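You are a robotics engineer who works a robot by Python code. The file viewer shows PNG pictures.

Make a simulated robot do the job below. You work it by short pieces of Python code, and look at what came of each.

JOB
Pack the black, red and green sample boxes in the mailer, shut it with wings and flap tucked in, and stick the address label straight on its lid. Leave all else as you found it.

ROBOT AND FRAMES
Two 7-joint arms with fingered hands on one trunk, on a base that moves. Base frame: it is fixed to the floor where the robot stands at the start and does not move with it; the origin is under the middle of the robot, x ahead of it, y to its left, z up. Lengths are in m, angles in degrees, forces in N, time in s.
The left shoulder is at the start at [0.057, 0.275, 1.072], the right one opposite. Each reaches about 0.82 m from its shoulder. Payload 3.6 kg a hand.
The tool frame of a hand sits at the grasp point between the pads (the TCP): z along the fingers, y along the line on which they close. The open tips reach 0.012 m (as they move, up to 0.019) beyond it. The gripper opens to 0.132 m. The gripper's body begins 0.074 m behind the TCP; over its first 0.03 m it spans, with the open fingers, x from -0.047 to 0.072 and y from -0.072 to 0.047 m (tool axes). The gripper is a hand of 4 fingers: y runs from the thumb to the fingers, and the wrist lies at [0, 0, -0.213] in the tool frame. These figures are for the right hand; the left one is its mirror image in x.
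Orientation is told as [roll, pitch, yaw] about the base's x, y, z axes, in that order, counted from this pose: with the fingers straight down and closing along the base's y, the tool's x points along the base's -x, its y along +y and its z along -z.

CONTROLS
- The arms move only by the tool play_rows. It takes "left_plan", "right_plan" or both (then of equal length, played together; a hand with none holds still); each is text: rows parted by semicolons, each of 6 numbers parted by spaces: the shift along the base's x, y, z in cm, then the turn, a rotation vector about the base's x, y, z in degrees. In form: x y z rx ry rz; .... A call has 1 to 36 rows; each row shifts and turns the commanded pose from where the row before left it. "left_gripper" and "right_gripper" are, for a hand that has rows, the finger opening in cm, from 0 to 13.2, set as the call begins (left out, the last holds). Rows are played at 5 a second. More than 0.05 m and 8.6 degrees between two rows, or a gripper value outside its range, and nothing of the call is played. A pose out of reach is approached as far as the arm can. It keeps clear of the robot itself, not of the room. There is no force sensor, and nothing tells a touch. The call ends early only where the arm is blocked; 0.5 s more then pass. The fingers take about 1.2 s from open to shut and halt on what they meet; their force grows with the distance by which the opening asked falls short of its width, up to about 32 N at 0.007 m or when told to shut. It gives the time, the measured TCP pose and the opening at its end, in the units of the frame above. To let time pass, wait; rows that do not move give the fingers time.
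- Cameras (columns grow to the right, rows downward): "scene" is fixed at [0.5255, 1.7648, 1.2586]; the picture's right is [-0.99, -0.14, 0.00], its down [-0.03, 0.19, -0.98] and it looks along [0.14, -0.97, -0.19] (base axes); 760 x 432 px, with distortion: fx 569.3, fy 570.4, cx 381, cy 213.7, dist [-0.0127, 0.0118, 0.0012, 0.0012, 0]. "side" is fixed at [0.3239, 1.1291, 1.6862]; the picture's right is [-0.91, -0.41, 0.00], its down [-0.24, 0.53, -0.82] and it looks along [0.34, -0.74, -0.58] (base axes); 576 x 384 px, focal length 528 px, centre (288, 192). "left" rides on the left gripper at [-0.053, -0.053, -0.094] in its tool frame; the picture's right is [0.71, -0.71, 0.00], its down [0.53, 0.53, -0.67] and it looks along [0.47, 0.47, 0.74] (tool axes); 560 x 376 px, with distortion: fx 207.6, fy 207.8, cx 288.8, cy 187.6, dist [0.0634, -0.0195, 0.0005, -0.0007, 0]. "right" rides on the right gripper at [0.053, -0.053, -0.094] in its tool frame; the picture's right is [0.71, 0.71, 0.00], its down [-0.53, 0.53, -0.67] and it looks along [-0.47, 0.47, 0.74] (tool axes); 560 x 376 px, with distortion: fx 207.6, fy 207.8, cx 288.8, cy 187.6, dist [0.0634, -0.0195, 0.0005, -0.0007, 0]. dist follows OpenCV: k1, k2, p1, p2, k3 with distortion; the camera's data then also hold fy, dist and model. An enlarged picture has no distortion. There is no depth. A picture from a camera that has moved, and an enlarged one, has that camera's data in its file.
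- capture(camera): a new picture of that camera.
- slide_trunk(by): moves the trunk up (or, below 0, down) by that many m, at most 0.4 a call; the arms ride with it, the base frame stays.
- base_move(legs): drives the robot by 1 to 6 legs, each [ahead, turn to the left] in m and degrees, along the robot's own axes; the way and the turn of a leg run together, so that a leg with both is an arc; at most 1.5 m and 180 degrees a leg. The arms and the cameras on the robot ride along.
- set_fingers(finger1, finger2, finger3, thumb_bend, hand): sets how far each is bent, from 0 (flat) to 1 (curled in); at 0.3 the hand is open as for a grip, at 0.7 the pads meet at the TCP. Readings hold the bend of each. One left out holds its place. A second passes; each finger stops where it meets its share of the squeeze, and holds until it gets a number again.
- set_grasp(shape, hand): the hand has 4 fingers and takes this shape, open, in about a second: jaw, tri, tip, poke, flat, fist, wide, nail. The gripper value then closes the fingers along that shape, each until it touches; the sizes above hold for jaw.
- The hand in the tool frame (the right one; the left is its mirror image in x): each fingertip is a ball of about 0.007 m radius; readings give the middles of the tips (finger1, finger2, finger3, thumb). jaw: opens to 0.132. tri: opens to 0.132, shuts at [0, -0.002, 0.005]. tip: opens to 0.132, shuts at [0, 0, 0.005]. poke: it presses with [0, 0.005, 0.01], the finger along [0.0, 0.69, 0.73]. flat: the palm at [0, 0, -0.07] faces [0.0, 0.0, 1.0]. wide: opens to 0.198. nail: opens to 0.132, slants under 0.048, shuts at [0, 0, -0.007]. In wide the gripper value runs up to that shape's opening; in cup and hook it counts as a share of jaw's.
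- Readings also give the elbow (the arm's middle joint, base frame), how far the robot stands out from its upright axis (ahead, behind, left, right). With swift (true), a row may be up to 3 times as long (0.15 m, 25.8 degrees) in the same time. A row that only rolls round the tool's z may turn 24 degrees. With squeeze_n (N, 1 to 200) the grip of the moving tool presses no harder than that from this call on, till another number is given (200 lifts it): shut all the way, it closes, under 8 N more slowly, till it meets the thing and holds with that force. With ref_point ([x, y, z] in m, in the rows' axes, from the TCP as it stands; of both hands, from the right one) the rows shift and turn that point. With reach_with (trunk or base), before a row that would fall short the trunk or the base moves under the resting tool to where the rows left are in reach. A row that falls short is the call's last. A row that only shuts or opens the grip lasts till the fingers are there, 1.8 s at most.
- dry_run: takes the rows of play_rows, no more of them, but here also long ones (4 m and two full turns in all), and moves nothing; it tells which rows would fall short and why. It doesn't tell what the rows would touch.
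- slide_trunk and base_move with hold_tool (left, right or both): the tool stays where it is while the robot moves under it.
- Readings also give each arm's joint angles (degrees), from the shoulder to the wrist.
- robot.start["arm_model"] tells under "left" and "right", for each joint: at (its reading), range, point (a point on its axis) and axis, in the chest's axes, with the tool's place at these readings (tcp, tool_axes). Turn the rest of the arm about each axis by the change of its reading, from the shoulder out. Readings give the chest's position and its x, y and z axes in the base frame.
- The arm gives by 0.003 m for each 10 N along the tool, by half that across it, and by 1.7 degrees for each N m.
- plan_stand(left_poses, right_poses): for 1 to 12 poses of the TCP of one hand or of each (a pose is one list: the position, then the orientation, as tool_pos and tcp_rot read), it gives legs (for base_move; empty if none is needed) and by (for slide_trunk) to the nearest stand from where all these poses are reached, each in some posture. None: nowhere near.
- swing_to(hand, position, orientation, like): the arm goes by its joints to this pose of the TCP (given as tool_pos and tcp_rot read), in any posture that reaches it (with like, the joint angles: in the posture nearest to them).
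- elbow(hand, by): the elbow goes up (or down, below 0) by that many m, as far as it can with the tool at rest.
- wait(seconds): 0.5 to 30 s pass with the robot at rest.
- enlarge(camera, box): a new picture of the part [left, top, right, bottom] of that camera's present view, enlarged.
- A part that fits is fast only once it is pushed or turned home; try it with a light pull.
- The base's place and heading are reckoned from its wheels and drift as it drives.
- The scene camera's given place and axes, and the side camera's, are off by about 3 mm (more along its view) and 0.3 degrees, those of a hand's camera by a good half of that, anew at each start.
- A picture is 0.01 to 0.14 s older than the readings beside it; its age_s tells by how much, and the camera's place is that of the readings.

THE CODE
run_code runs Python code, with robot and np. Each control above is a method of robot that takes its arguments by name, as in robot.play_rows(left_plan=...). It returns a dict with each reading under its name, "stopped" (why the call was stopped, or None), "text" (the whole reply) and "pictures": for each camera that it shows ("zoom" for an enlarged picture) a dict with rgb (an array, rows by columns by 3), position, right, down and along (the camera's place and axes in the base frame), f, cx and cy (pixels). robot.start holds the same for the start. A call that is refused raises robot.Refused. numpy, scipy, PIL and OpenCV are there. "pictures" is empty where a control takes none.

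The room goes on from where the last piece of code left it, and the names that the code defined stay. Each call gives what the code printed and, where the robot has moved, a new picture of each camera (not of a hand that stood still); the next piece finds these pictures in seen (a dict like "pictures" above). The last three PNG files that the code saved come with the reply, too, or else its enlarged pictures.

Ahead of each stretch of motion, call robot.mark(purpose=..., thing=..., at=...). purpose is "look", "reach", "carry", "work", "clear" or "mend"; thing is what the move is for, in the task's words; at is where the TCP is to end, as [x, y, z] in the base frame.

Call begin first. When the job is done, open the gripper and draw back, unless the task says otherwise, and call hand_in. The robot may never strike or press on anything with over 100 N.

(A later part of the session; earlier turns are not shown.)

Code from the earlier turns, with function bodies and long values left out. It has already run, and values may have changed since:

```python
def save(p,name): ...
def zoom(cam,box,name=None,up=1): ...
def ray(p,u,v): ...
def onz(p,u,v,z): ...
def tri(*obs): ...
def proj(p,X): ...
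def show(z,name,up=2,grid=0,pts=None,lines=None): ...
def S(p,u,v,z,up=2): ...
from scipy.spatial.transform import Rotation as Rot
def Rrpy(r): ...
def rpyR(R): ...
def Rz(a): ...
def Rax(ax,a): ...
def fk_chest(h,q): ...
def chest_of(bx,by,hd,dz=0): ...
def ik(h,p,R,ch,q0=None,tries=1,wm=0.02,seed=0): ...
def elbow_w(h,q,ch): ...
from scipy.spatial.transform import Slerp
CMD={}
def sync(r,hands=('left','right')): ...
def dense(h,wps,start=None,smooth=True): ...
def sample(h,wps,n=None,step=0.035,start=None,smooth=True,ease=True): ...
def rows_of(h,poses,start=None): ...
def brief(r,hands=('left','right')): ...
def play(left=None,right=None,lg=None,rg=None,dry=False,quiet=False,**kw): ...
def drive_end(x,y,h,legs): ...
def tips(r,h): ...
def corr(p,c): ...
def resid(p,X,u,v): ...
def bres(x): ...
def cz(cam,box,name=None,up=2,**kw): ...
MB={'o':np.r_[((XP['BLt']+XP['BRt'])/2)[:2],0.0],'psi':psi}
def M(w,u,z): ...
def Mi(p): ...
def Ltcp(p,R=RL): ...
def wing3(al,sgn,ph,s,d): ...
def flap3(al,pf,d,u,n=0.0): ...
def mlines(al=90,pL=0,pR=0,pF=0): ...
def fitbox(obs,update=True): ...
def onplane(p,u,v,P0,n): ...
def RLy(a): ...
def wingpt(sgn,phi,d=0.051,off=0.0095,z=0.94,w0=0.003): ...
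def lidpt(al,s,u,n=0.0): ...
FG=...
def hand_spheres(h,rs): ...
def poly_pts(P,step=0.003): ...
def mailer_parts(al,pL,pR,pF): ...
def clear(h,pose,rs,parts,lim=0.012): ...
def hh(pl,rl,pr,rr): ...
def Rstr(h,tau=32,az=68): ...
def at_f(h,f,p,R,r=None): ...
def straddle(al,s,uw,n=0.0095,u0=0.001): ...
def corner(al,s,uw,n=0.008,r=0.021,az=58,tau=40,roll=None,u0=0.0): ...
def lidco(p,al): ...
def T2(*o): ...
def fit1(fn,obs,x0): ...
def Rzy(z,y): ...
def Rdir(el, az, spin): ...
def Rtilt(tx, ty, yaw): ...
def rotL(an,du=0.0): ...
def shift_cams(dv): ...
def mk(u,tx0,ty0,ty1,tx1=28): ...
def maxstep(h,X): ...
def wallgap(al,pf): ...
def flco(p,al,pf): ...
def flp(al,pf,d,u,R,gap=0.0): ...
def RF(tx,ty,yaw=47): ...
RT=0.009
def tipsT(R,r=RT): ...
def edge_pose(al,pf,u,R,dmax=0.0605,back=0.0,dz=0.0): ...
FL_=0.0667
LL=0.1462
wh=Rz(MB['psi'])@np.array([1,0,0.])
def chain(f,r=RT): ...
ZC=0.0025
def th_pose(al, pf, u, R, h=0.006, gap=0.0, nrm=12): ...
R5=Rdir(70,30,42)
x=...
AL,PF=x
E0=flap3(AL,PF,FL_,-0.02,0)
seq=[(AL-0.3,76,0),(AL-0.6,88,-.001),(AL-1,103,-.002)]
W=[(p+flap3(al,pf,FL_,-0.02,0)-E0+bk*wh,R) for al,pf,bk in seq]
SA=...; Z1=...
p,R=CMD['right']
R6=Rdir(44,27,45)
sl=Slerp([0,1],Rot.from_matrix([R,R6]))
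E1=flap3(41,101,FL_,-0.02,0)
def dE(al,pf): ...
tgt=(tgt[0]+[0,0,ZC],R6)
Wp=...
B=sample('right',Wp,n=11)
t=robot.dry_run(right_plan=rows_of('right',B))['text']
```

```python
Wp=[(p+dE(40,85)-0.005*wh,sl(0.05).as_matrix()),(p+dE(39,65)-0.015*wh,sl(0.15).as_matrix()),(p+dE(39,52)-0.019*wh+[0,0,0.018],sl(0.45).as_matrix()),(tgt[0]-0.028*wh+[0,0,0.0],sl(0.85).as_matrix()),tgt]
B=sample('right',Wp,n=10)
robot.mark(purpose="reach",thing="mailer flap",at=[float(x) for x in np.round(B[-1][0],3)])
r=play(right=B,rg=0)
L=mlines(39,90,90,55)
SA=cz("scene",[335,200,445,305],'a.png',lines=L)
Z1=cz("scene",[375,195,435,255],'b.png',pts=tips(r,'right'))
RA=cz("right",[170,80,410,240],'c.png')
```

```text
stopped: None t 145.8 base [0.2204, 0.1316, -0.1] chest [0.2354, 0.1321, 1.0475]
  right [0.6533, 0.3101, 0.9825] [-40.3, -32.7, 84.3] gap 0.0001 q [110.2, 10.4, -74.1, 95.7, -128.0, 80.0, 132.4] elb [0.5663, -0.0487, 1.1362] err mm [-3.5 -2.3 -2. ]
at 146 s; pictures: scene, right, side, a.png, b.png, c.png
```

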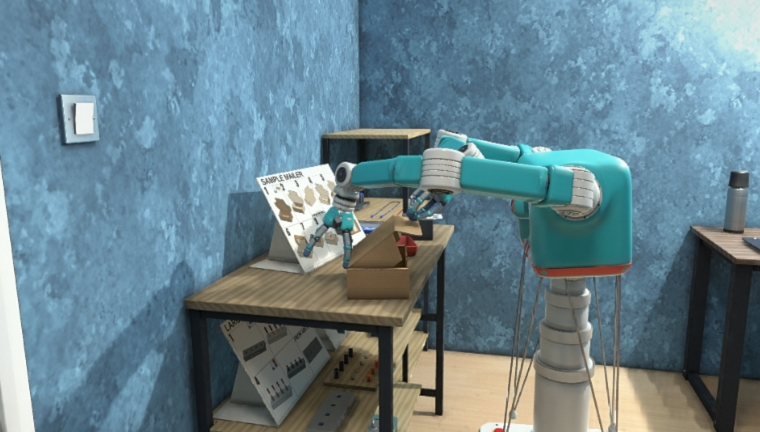

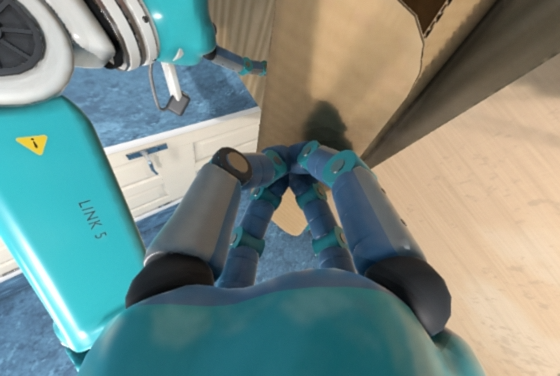

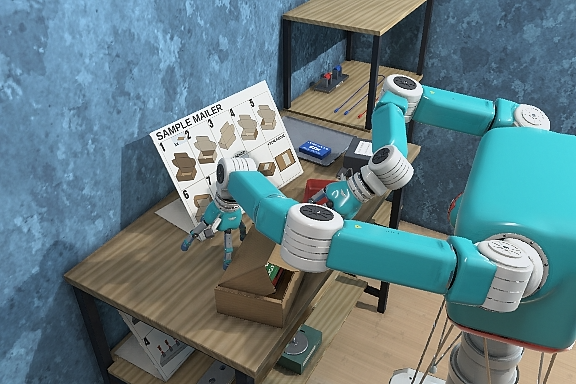

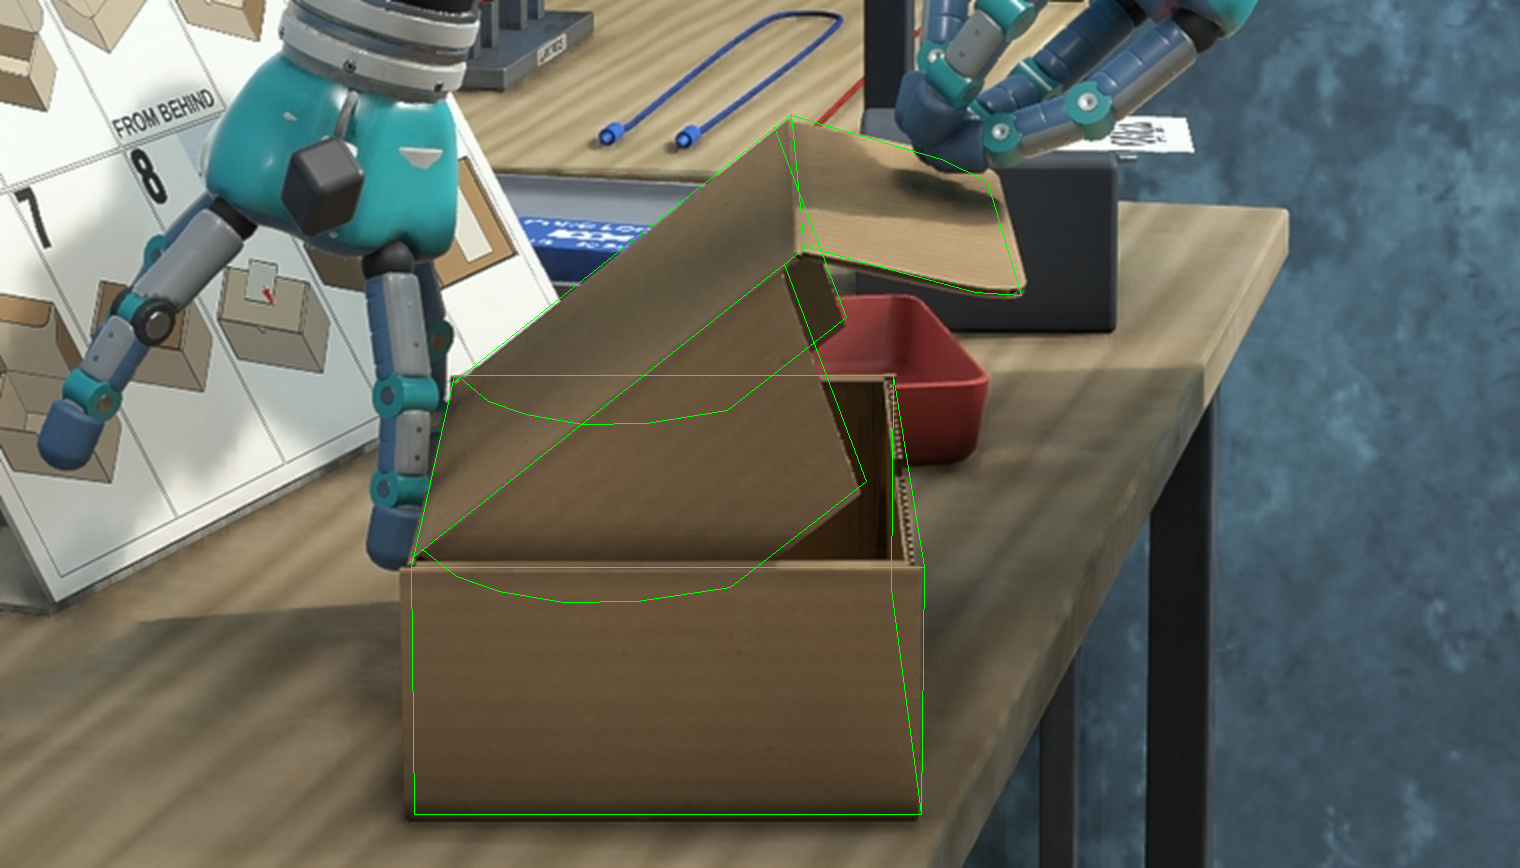

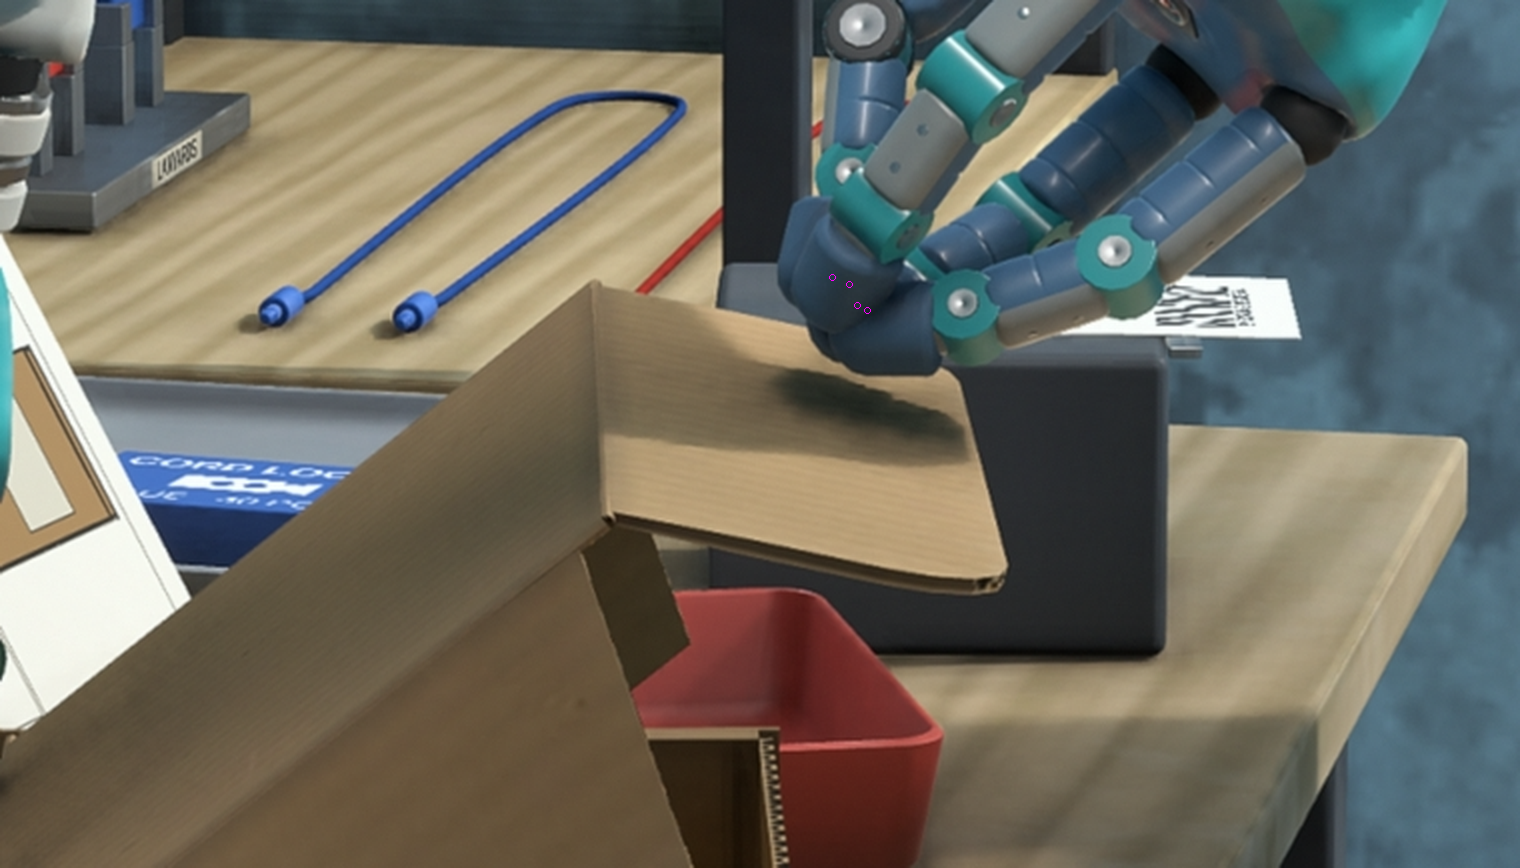

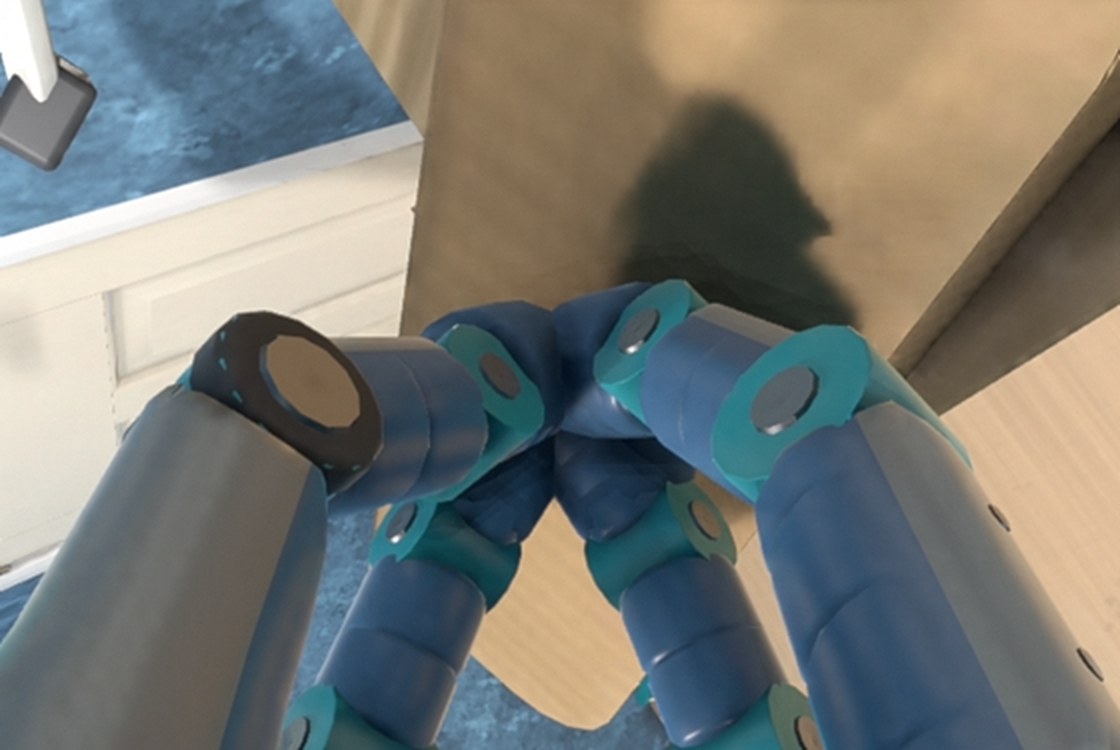

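```python
fitbox([('FLt',SA,921,569),('FLb',SA,918,817),('BLt',SA,401,569),('BLb',SA,407,817),('BRt',SA,450,377),('FRt',SA,893,375)])
wh=Rz(MB['psi'])@np.array([1,0,0.])
def fp(al,pf,d,el=42,ex=None):
    if ex is None: ex=0.002+0.008*(pf-52)/58
    P=flp(al,pf,d,-0.016,Rdir(el,27,45),gap=-ex); return (P[0]+[0,0,ZC],P[1])
seq=[(38,52,.040,0.0),(28,57,.040,None),(21,66,.039,None),(19,76,.038,None),(22,86,.037,None),(28,96,.036,None)]
W=[fp(al,pf,d,ex=ex) for al,pf,d,ex in seq]
for s_,P in zip(seq,W): print(s_,np.round(P[0],4))
B=sample('right',W,n=13)
t=robot.dry_run(right_plan=rows_of('right',B))['text']; print(t.split('\n')[0][:300])
if t.startswith('every row'):
    robot.mark(purpose="work",thing="mailer flap",at=[float(x) for x in np.round(B[-1][0],3)])
    r=play(right=B)
    L=mlines(28,90,90,96)
    SA=cz("scene",[335,200,445,305],'a.png',lines=L)
    Z1=cz("scene",[375,215,435,275],'b.png',pts=tips(r,'right'))
    RA=cz("right",[170,80,410,240],'c.png')
```

```text
pose [0.8115 0.3524 7.6451] res [0.7 0.1 0.5 0.4 1.  1. ]
(38, 52, 0.04, 0.0) [0.6545 0.3139 0.9732]
(28, 57, 0.04, None) [0.6431 0.3123 0.9382]
(21, 66, 0.039, None) [0.6425 0.3122 0.9109]
(19, 76, 0.038, None) [0.6476 0.3129 0.9001]
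(22, 86, 0.037, None) [0.6551 0.3139 0.9049]
(28, 96, 0.036, None) [0.6651 0.3153 0.9179]
every row is in reach
stopped: None t 148.9 base [0.2204, 0.1316, -0.1] chest [0.2348, 0.1331, 1.0496]
  right [0.6589, 0.314, 0.9156] [-42.0, -33.9, 85.3] gap 0.0001 q [104.8, 7.4, -82.2, 95.8, -137.7, 76.3, 139.1] elb [0.568, -0.0397, 1.1035] err mm [-6.2 -1.3 -2.3]
at 149 s; pictures: scene, right, side, a.png, b.png, c.png
```

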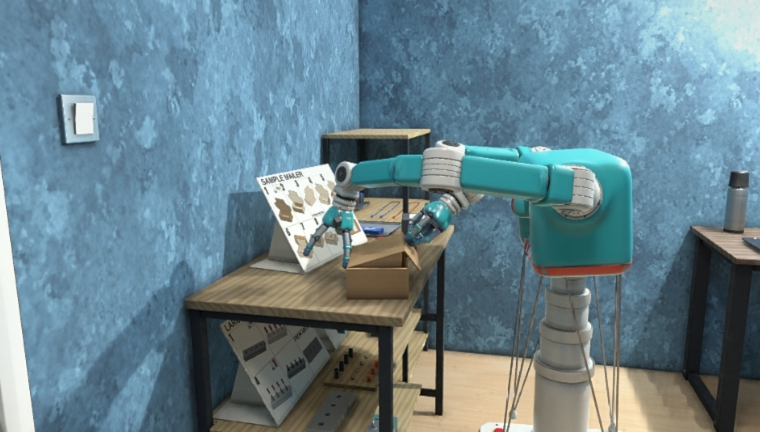

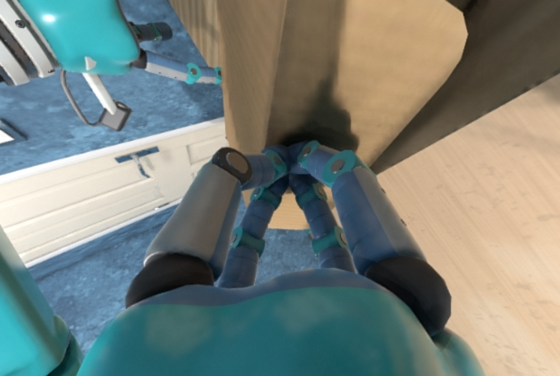

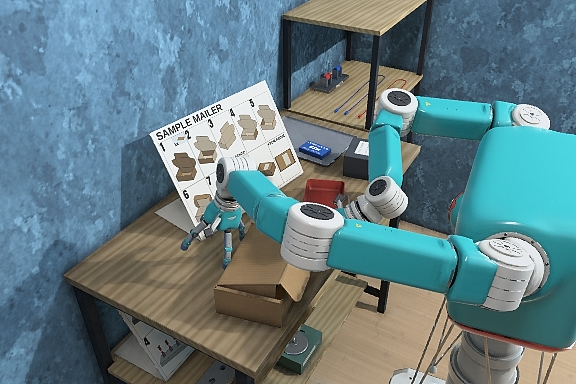

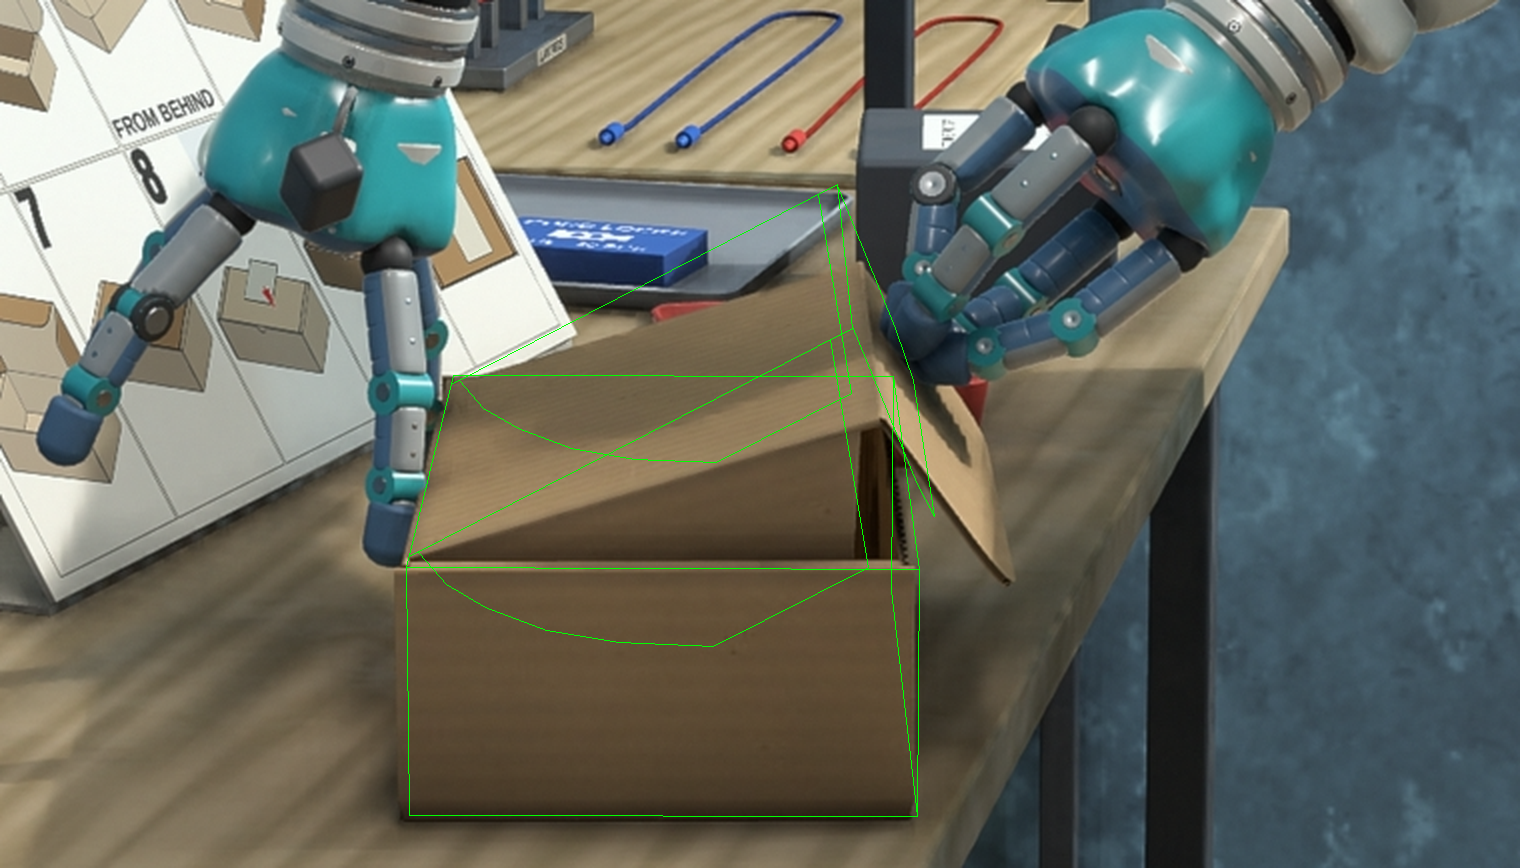

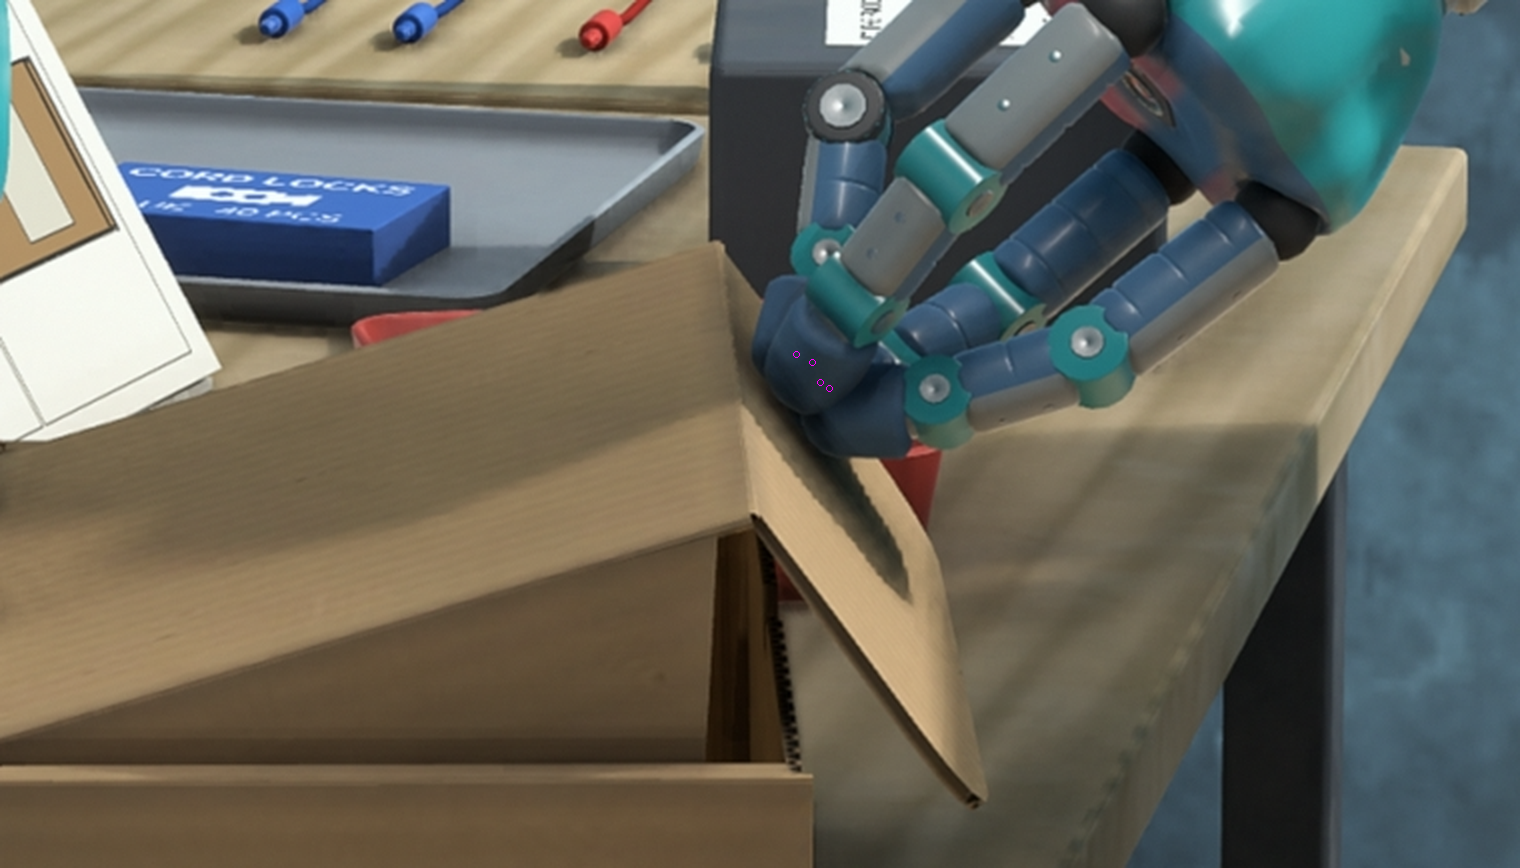

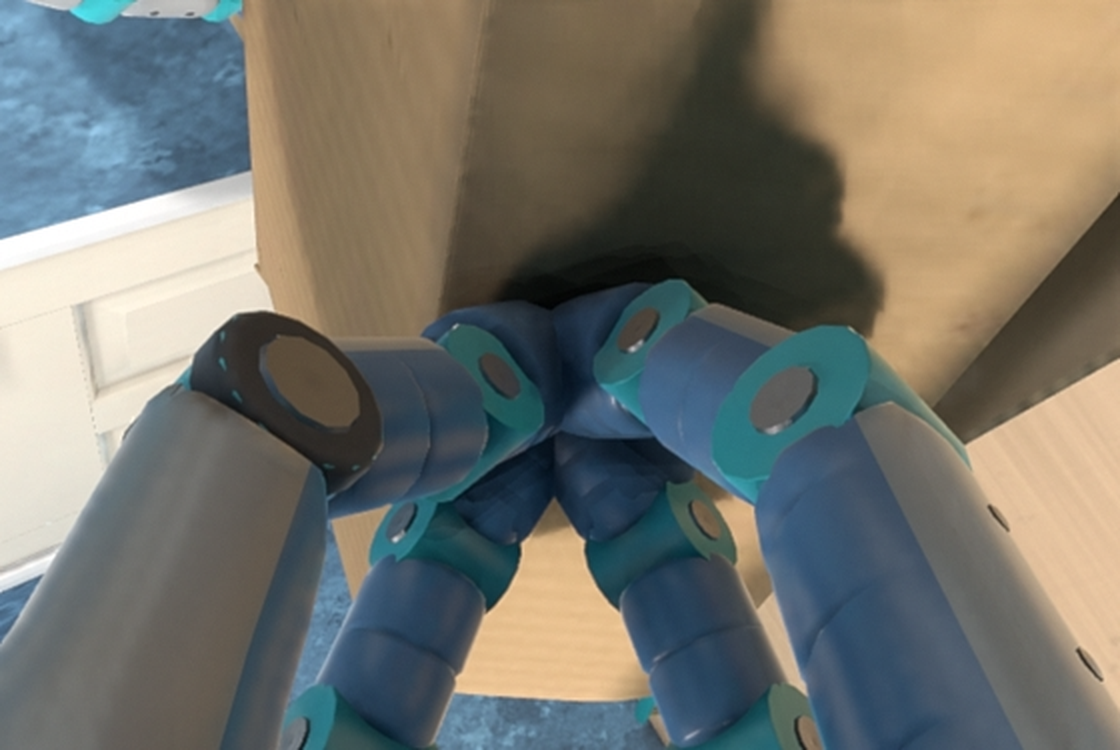

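```python
x=fit1(None,[(lambda x:lidpt(x[0],LL,.102,0),Z1,753,518),(lambda x:lidpt(x[0],LL,-.102,.0012),Z1,718,242),(lambda x:flap3(x[0],x[1],FL_,.084,0.0012),Z1,986,792)],[16,68])
print([np.round(flco(t,*x),4) for t in tips(r,'right')])
Pm=(np.array(r['right_tool_pos']),Rrpy(r['right_tcp_rot']))
def intool(pic,u,v,xo,P=Pm):
    o,d=ray(pic,(u+.5)/2-.5,(v+.5)/2-.5); o=P[1].T@(o-P[0]); d=P[1].T@d; t=(xo-o[0])/d[0]; return np.round(o+t*d,4)
for xo in(-0.007,-0.009):
    print(xo,'thPIP',intool(Z1,843,105,xo),'thDIP',intool(Z1,825,252,xo),'f2PIP',intool(Z1,1087,341,xo),'f2DIP',intool(Z1,934,388,xo))
print('th tip',intool(Z1,795,345,0),'f2 tip',intool(Z1,845,415,0), 'mm/px',1.47/Z1['f']/2*1000)
Z2=cz("scene",[402,222,432,252],'a.png',pts=tips(r,'right'))
```

```text
[16.8498 72.5749] [2.7 2.6 0.8]
[array([ 0.0138, -0.02  ,  0.0069]), array([ 0.0145, -0.0146,  0.0082]), array([ 0.0085, -0.0137,  0.0085]), array([ 0.0068, -0.019 ,  0.0064])]
-0.007 thPIP [-0.007  -0.0327 -0.0322] thDIP [-0.007  -0.0136 -0.0106] f2PIP [-0.007   0.0326 -0.0326] f2DIP [-0.007   0.0198 -0.0071]
-0.009 thPIP [-0.009  -0.0318 -0.0318] thDIP [-0.009  -0.0128 -0.0103] f2PIP [-0.009   0.0333 -0.0322] f2DIP [-0.009   0.0206 -0.0067]
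th tip [ 0.     -0.0068  0.0042] f2 tip [0.     0.0097 0.0067] mm/px 0.17788426631815873
at 149 s; pictures: a.png
```

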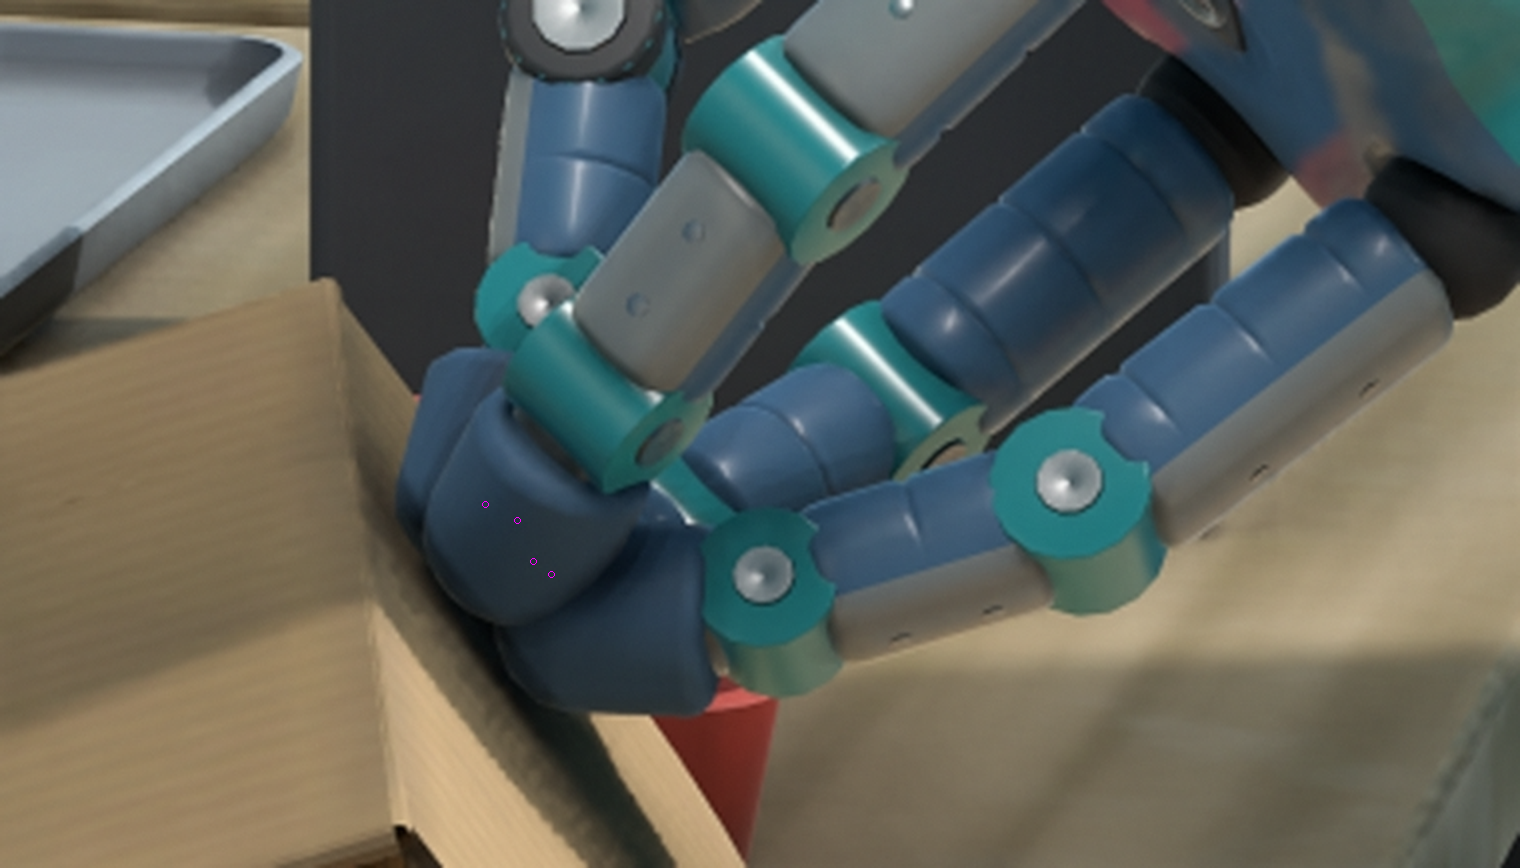

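```python
TT=np.array([0,-0.008,0.004]); TD=np.array([0,-0.0147,-0.0105]); TP=np.array([0,-0.0335,-0.032])
FG[0]=[0.005,0.0325,-0.032,0.018,-0.008]
def RS(tx=7,ty=-14,yaw=60): return Rz(MB['psi'])@Rtilt(tx,ty,yaw)
R7=RS()
def withu(p,u): 
    q=Mi(p); return M(q[0],u,q[2])
def e_pose(al,pf,R,h=0.008,ex=0.0,u=-0.008):
    E=flap3(al,pf,FL_,0,0.0012); a=R@TT; t=R@(TD-TT); uh=M(0,1,0)-M(0,0,0); t2=t-uh*(t@uh); t2/=np.linalg.norm(t2)
    n=np.cross(uh,t2); n*=np.sign(n@wh)
    return (withu(E-n*0.008-t2*h-a+ex*wh+[0,0,ZC],u),R)
def k_pose(al,pf,R,d=0.031,ex=0.0,u=-0.008):
    return (withu(flap3(al,pf,d,0,0.0082)-R@TP+ex*wh+[0,0,ZC],u),R)
def thumb_info(P,al,pf):
    p=P[0]-[0,0,ZC]; return 'PIP',np.round(flco(p+P[1]@TP,al,pf)*1000,1).tolist(),'tip',np.round(Mi(p+P[1]@TT)*1000,1).tolist(),'DIP',np.round(Mi(p+P[1]@TD)*1000,1).tolist()
for al,pf in[(26,52),(30,65),(34,80),(36,92),(36,98)]:
    P=e_pose(al,pf,R7); print('E',al,pf,np.round(P[0],4),thumb_info(P,al,pf))
for al,pf in[(36,98),(36,105),(35,112),(31,112),(27,110),(22,107)]:
    P=k_pose(al,pf,R7); print('K',al,pf,np.round(P[0],4),thumb_info(P,al,pf),'flaptip',np.round(Mi(flap3(al,pf,FL_,0,0.0012))*1000,1),{k:v for k,v in clear('right',(P[0]-[0,0,ZC],P[1]),0.005,mailer_parts(al,90,90,pf),0.012).items() if not k.startswith('th')})
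p,R=CMD['right']; sl=Slerp([0,1],Rot.from_matrix([R,R7]))
pre=e_pose(27,52,R7,ex=-0.008)
def f0(al,pf,d,R,g): 
    P=flp(al,pf,d,-0.012,R,gap=g); return (P[0]+[0,0,ZC],R)
Wp=[f0(20,57,0.025,sl(0.15).as_matrix(),0.001),f0(27,52,0.058,sl(0.5).as_matrix(),0.004),(pre[0]-0.006*wh+[0,0,0.016],sl(0.88).as_matrix()),pre]
B0=sample('right',Wp,n=9)
for b in B0: print(np.round(b[0],4),clear('right',(b[0]-[0,0,ZC],b[1]),0.005,mailer_parts(27,90,90,52),0.006))
Wf=[e_pose(27,52,R7),e_pose(30,65,R7,ex=.005),e_pose(34,80,R7,ex=.007),e_pose(36,95,R7,ex=.008),k_pose(35,112,R7,ex=.011),k_pose(27,110,R7,ex=.011),k_pose(22,107,R7,ex=.011)]
B=B0+sample('right',Wf,n=14,start=pre)
print(maxstep('right',B)); print(robot.dry_run(right_plan=rows_of('right',B))['text'].split('\n')[0][:400])
```

```text
E 26 52 [0.6052 0.3167 0.912 ] ('PIP', [46.9, -32.4, 23.6], 'tip', [-201.8, -11.0, 905.5], 'DIP', [-197.7, -17.8, 919.4])
E 30 65 [0.6151 0.318  0.9119] ('PIP', [43.7, -32.4, 20.3], 'tip', [-191.9, -11.0, 905.4], 'DIP', [-187.8, -17.8, 919.3])
E 34 80 [0.6285 0.3198 0.9107] ('PIP', [40.5, -32.4, 15.5], 'tip', [-178.3, -11.0, 904.2], 'DIP', [-174.2, -17.8, 918.1])
E 36 92 [0.6402 0.3214 0.9074] ('PIP', [38.4, -32.4, 10.8], 'tip', [-166.5, -11.0, 900.9], 'DIP', [-162.4, -17.8, 914.8])
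E 36 98 [0.6461 0.3222 0.9037] ('PIP', [37.5, -32.4, 7.7], 'tip', [-160.6, -11.0, 897.2], 'DIP', [-156.5, -17.8, 911.1])
K 36 98 [0.6487 0.3225 0.9097] ('PIP', [31.0, -32.4, 8.2], 'tip', [-157.9, -11.0, 903.2], 'DIP', [-153.8, -17.8, 917.0]) flaptip [-150.7   -0.   902.6] {'f1link-flap': 10.0, 'f1tip-flap': 8.1, 'f2tip-flap': 10.0, 'f3link-flap': 3.2, 'f3tip-flap': 3.2}
K 36 105 [0.6517 0.3229 0.9072] ('PIP', [31.0, -32.4, 8.2], 'tip', [-154.9, -11.0, 900.7], 'DIP', [-150.8, -17.8, 914.5]) flaptip [-143.3   -0.   899.1] {'f3link-flap': 7.6, 'f3tip-flap': 7.7}
K 35 112 [0.654  0.3232 0.9028] ('PIP', [31.0, -32.4, 8.2], 'tip', [-152.6, -11.0, 896.3], 'DIP', [-148.5, -17.8, 910.1]) flaptip [-135.9   -0.   894.1] {'f3link-flap': 11.8}
K 31 112 [0.6505 0.3228 0.8932] ('PIP', [31.0, -32.4, 8.2], 'tip', [-156.1, -11.0, 886.7], 'DIP', [-152.0, -17.8, 900.6]) flaptip [-136.9   -0.   884.6] {'f1tip-front': 11.0, 'f3link-front': 10.6, 'f3tip-front': 8.4}
K 27 110 [0.6467 0.3222 0.8839] ('PIP', [31.0, -32.4, 8.2], 'tip', [-160.0, -11.0, 877.4], 'DIP', [-155.9, -17.8, 891.2]) flaptip [-139.6   -0.   875.3] {'f3link-front': 8.0, 'f3tip-front': 8.0}
K 22 107 [0.6424 0.3217 0.8719] ('PIP', [31.0, -32.4, 8.2], 'tip', [-164.3, -11.0, 865.4], 'DIP', [-160.2, -17.8, 879.2]) flaptip [-142.6    0.   863.4] {'body-lid': 11.6, 'body-flap': 11.6, 'f3link-front': 8.8}
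[0.6553 0.3163 0.9222] {'f1link-flap': -7.2, 'f1tip-flap': 4.7, 'f2link-flap': -6.9, 'f2tip-flap': 3.5, 'f3link-flap': -7.2, 'f3tip-flap': 1.0, 'thlink-flap': -8.7, 'thtip-flap': 2.0}
[0.6447 0.3168 0.9272] {'f1link-flap': -8.2, 'f1tip-flap': -4.2, 'f2link-flap': -8.0, 'f2tip-flap': -5.5, 'f3link-flap': -6.7, 'f3tip-flap': -7.4, 'thlink-flap': -8.9, 'thtip-flap': -6.2}
[0.6362 0.3157 0.9326] {'f1link-flap': -3.7, 'f1tip-flap': -6.0, 'f2link-flap': -1.4, 'f2tip-flap': -4.5, 'f3link-flap': 1.1, 'f3tip-flap': -3.0, 'thlink-flap': -1.1, 'thtip-flap': -4.4}
[0.6282 0.3141 0.9369] {'f1link-flap': 4.0, 'f1tip-flap': 1.7, 'f2tip-flap': 3.2, 'f3tip-flap': 4.1, 'thlink-flap': 5.6, 'thtip-flap': 2.6}
[0.6173 0.3138 0.9375] {}
[0.6028 0.3142 0.9359] {}
[0.5933 0.3147 0.9331] {}
[0.5931 0.3152 0.9271] {}
[0.598  0.3157 0.9154] {'thlink-flap': 3.7}
(np.float64(0.014587881153971702), np.float64(5.4207836590066085))
every row is in reach
at 149 s; pictures: scene, side
```

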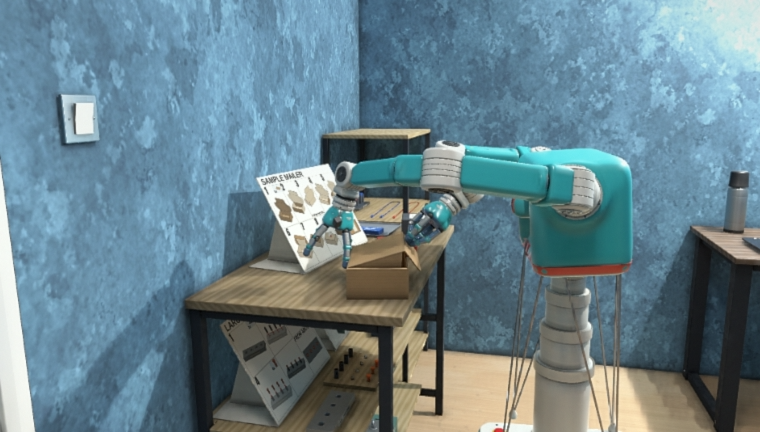

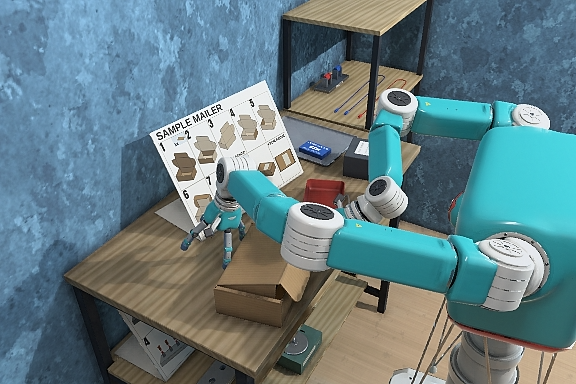

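```python
pre=e_pose(26.5,52,R7,h=0.007,ex=-0.008)
Wp=[f0(21,56,0.026,sl(0.15).as_matrix(),0.002),f0(27,52,0.058,sl(0.5).as_matrix(),0.003),(pre[0]-0.005*wh+[0,0,0.016],sl(0.88).as_matrix()),pre]
B0=sample('right',Wp,n=9)
robot.mark(purpose="mend",thing="mailer flap",at=[float(x) for x in np.round(B0[-1][0],3)])
r=play(right=B0)
Pm=(np.array(r['right_tool_pos']),Rrpy(r['right_tcp_rot']))
L=mlines(26.5,90,90,52)
SA=cz("scene",[335,200,445,305],'a.png',lines=L)
Z1=cz("scene",[385,215,445,275],'b.png',pts=[Pm[0]+Pm[1]@t-[0,0,ZC] for t in(TT,TD,TP)])
RA=cz("right",[170,80,410,240],'c.png',lines=L)
```

```text
stopped: None t 151.2 base [0.2204, 0.1316, -0.1] chest [0.2347, 0.1325, 1.0487]
  right [0.5937, 0.314, 0.9139] [-2.0, -18.3, 67.7] gap 0.0001 q [101.0, 4.6, -66.1, 82.0, -99.4, 81.2, 120.4] elb [0.5678, -0.0333, 1.0881] err mm [-4.2 -1.7 -0.8]
at 151 s; pictures: scene, right, side, a.png, b.png, c.png
```

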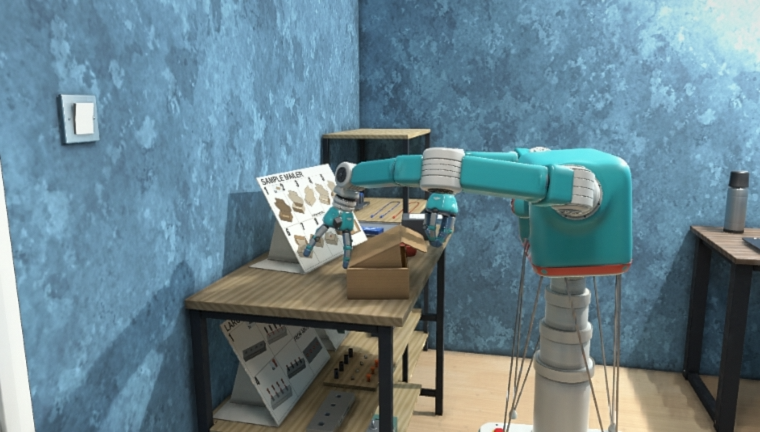

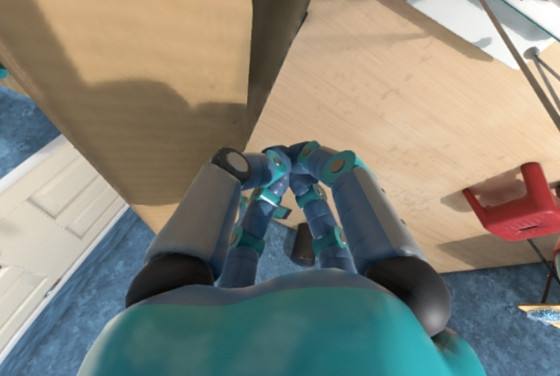

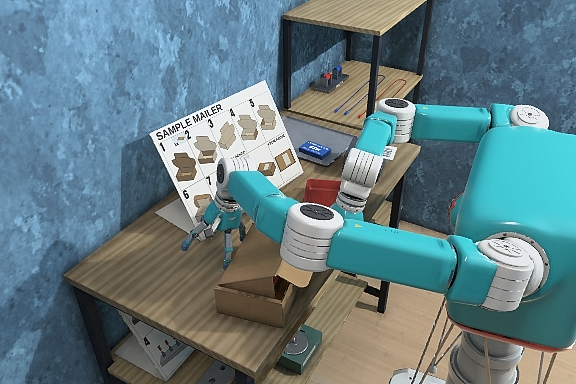

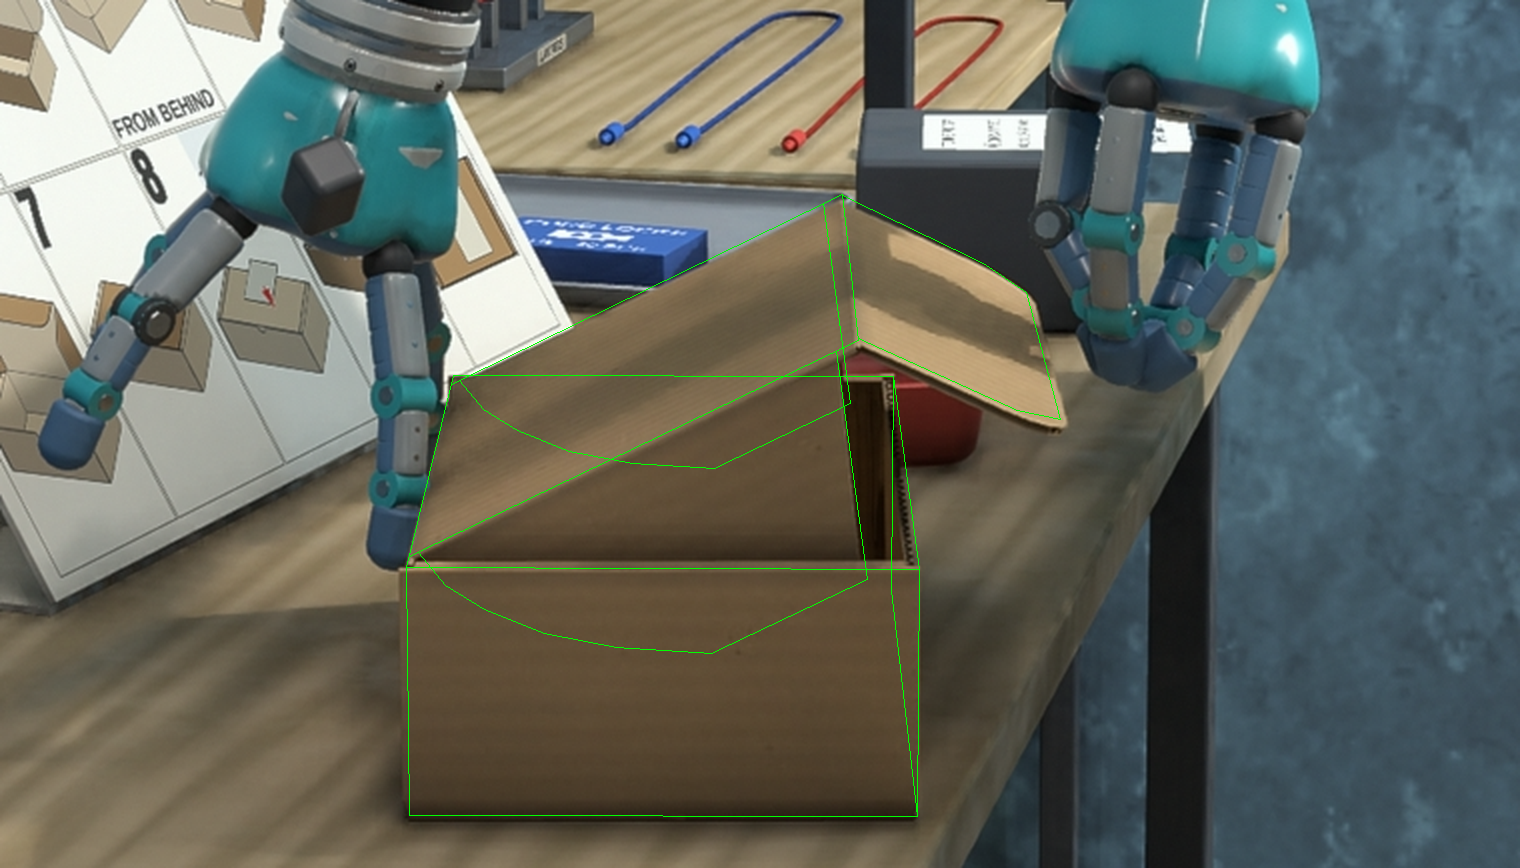

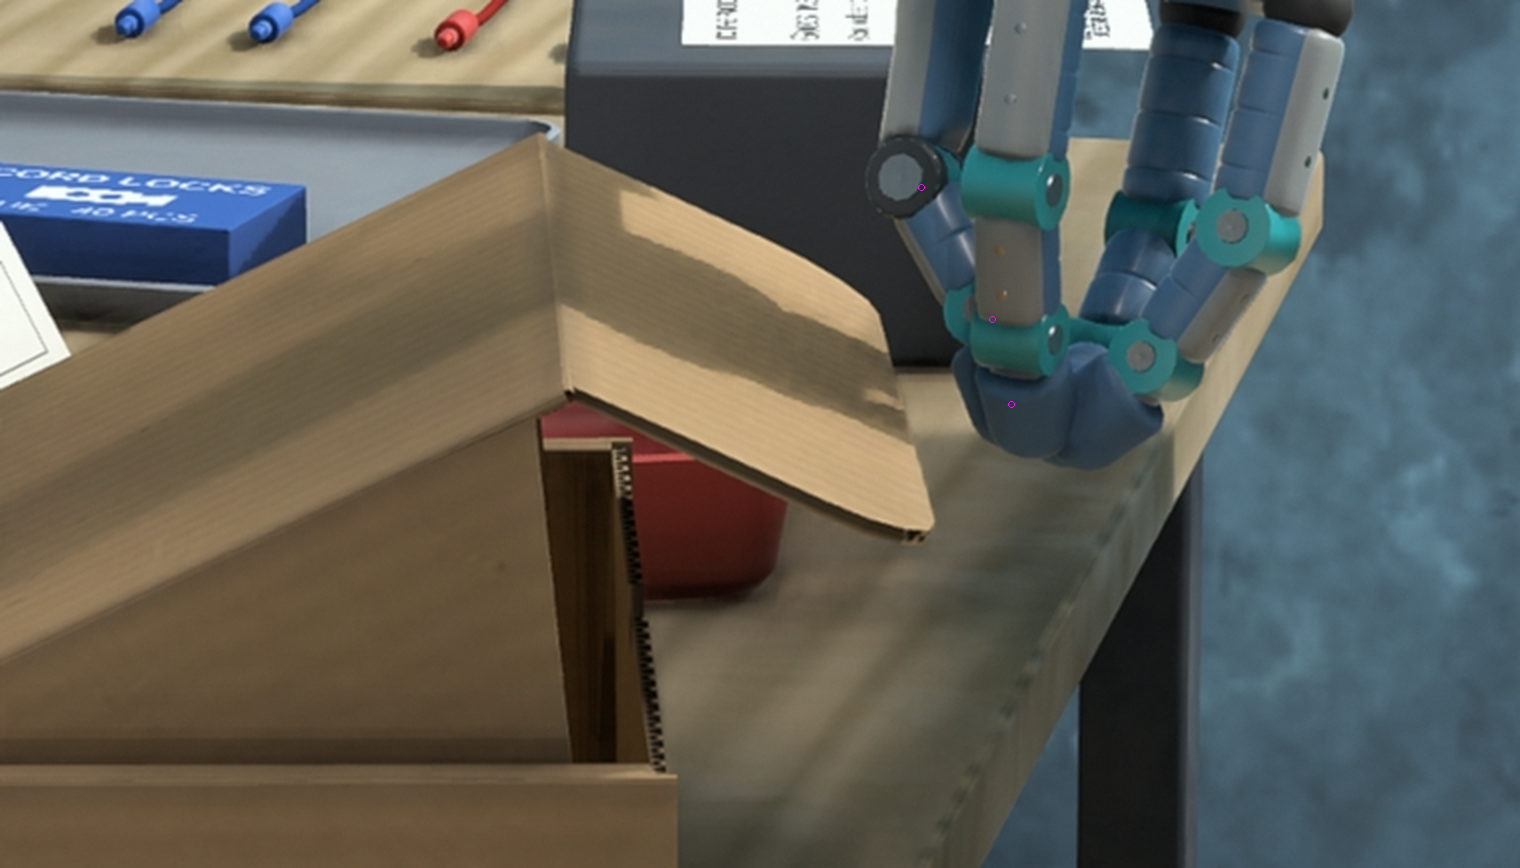

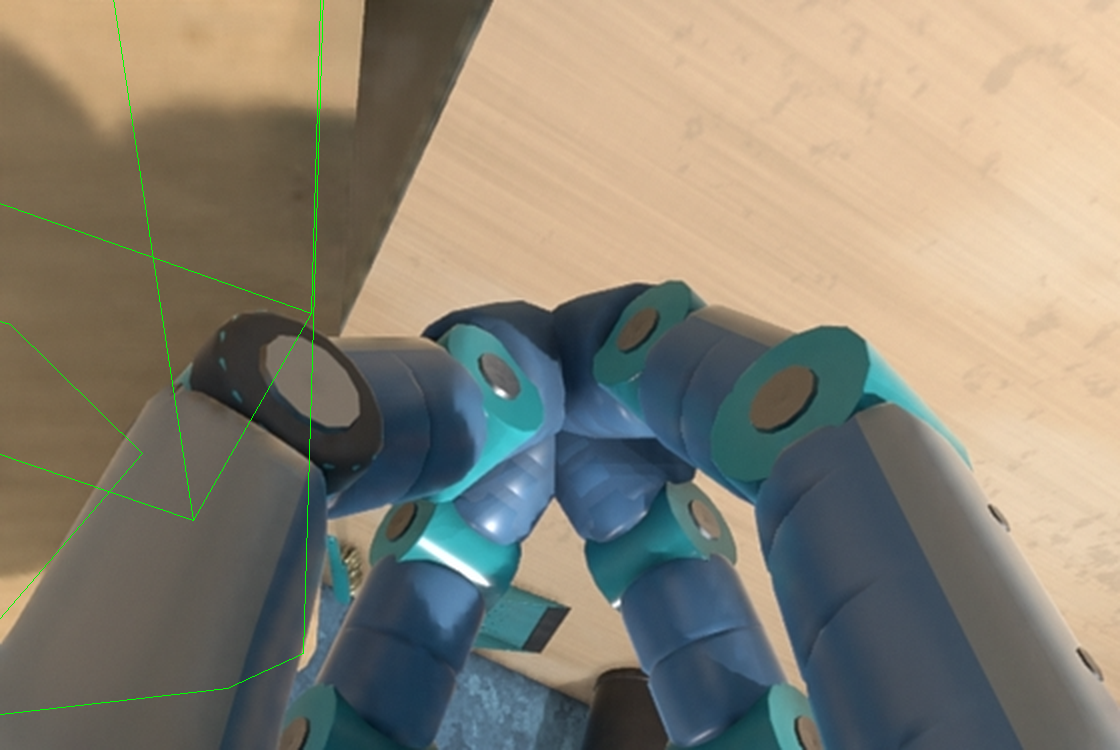

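```python
x=fit1(None,[(lambda x:lidpt(x[0],LL,.102,0),Z1,570,394),(lambda x:lidpt(x[0],LL,-.102,.0012),Z1,541,137),(lambda x:flap3(x[0],x[1],FL_,.084,0.0012),Z1,934,521),(lambda x:flap3(x[0],x[1],FL_,-.084,0.0012),Z1,876,310)],[26,53])
AL,PF=x
Wf=[e_pose(AL,PF,R7,h=0.007,ex=-0.002),e_pose(27,62,R7,h=0.007,ex=.005),e_pose(31,73,R7,h=0.007,ex=.007),e_pose(35,86,R7,h=0.007,ex=.008),e_pose(36,97,R7,h=0.007,ex=.009),k_pose(34.5,111,R7,d=0.0365,ex=.011)]
for P in Wf: print(np.round(P[0],4))
B=sample('right',Wf[:1],n=2); B+=sample('right',Wf[1:],n=11,start=B[-1])
t=robot.dry_run(right_plan=rows_of('right',B))['text']; print(t.split('\n')[0][:300])
if t.startswith('every row'):
    robot.mark(purpose="work",thing="mailer flap",at=[float(x) for x in np.round(B[-1][0],3)])
    r=play(right=B)
    Pm=(np.array(r['right_tool_pos']),Rrpy(r['right_tcp_rot']))
    L=mlines(34.5,90,90,111)
    SA=cz("scene",[335,200,445,305],'a.png',lines=L)
    Z1=cz("scene",[375,215,435,275],'b.png',pts=[Pm[0]+Pm[1]@t-[0,0,ZC] for t in(TT,TD,TP)])
    RA=cz("right",[170,0,410,200],'c.png')
```

```text
[25.2495 50.5847] [1.2 1.  1.  1.3]
[0.6024 0.3163 0.912 ]
[0.6167 0.3182 0.9061]
[0.6285 0.3198 0.9086]
[0.6424 0.3217 0.9098]
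[0.6543 0.3233 0.9052]
[0.6627 0.3244 0.8965]
every row is in reach
stopped: None t 154.3 base [0.2204, 0.1316, -0.1] chest [0.2343, 0.1324, 1.0488]
  right [0.6566, 0.3217, 0.896] [-2.4, -18.4, 67.6] gap 0.0001 q [100.2, 1.7, -67.0, 66.3, -99.1, 77.9, 107.4] elb [0.5647, -0.022, 1.0772] err mm [-6.1 -2.7 -0.5]
at 154 s; pictures: scene, right, side, a.png, b.png, c.png
```

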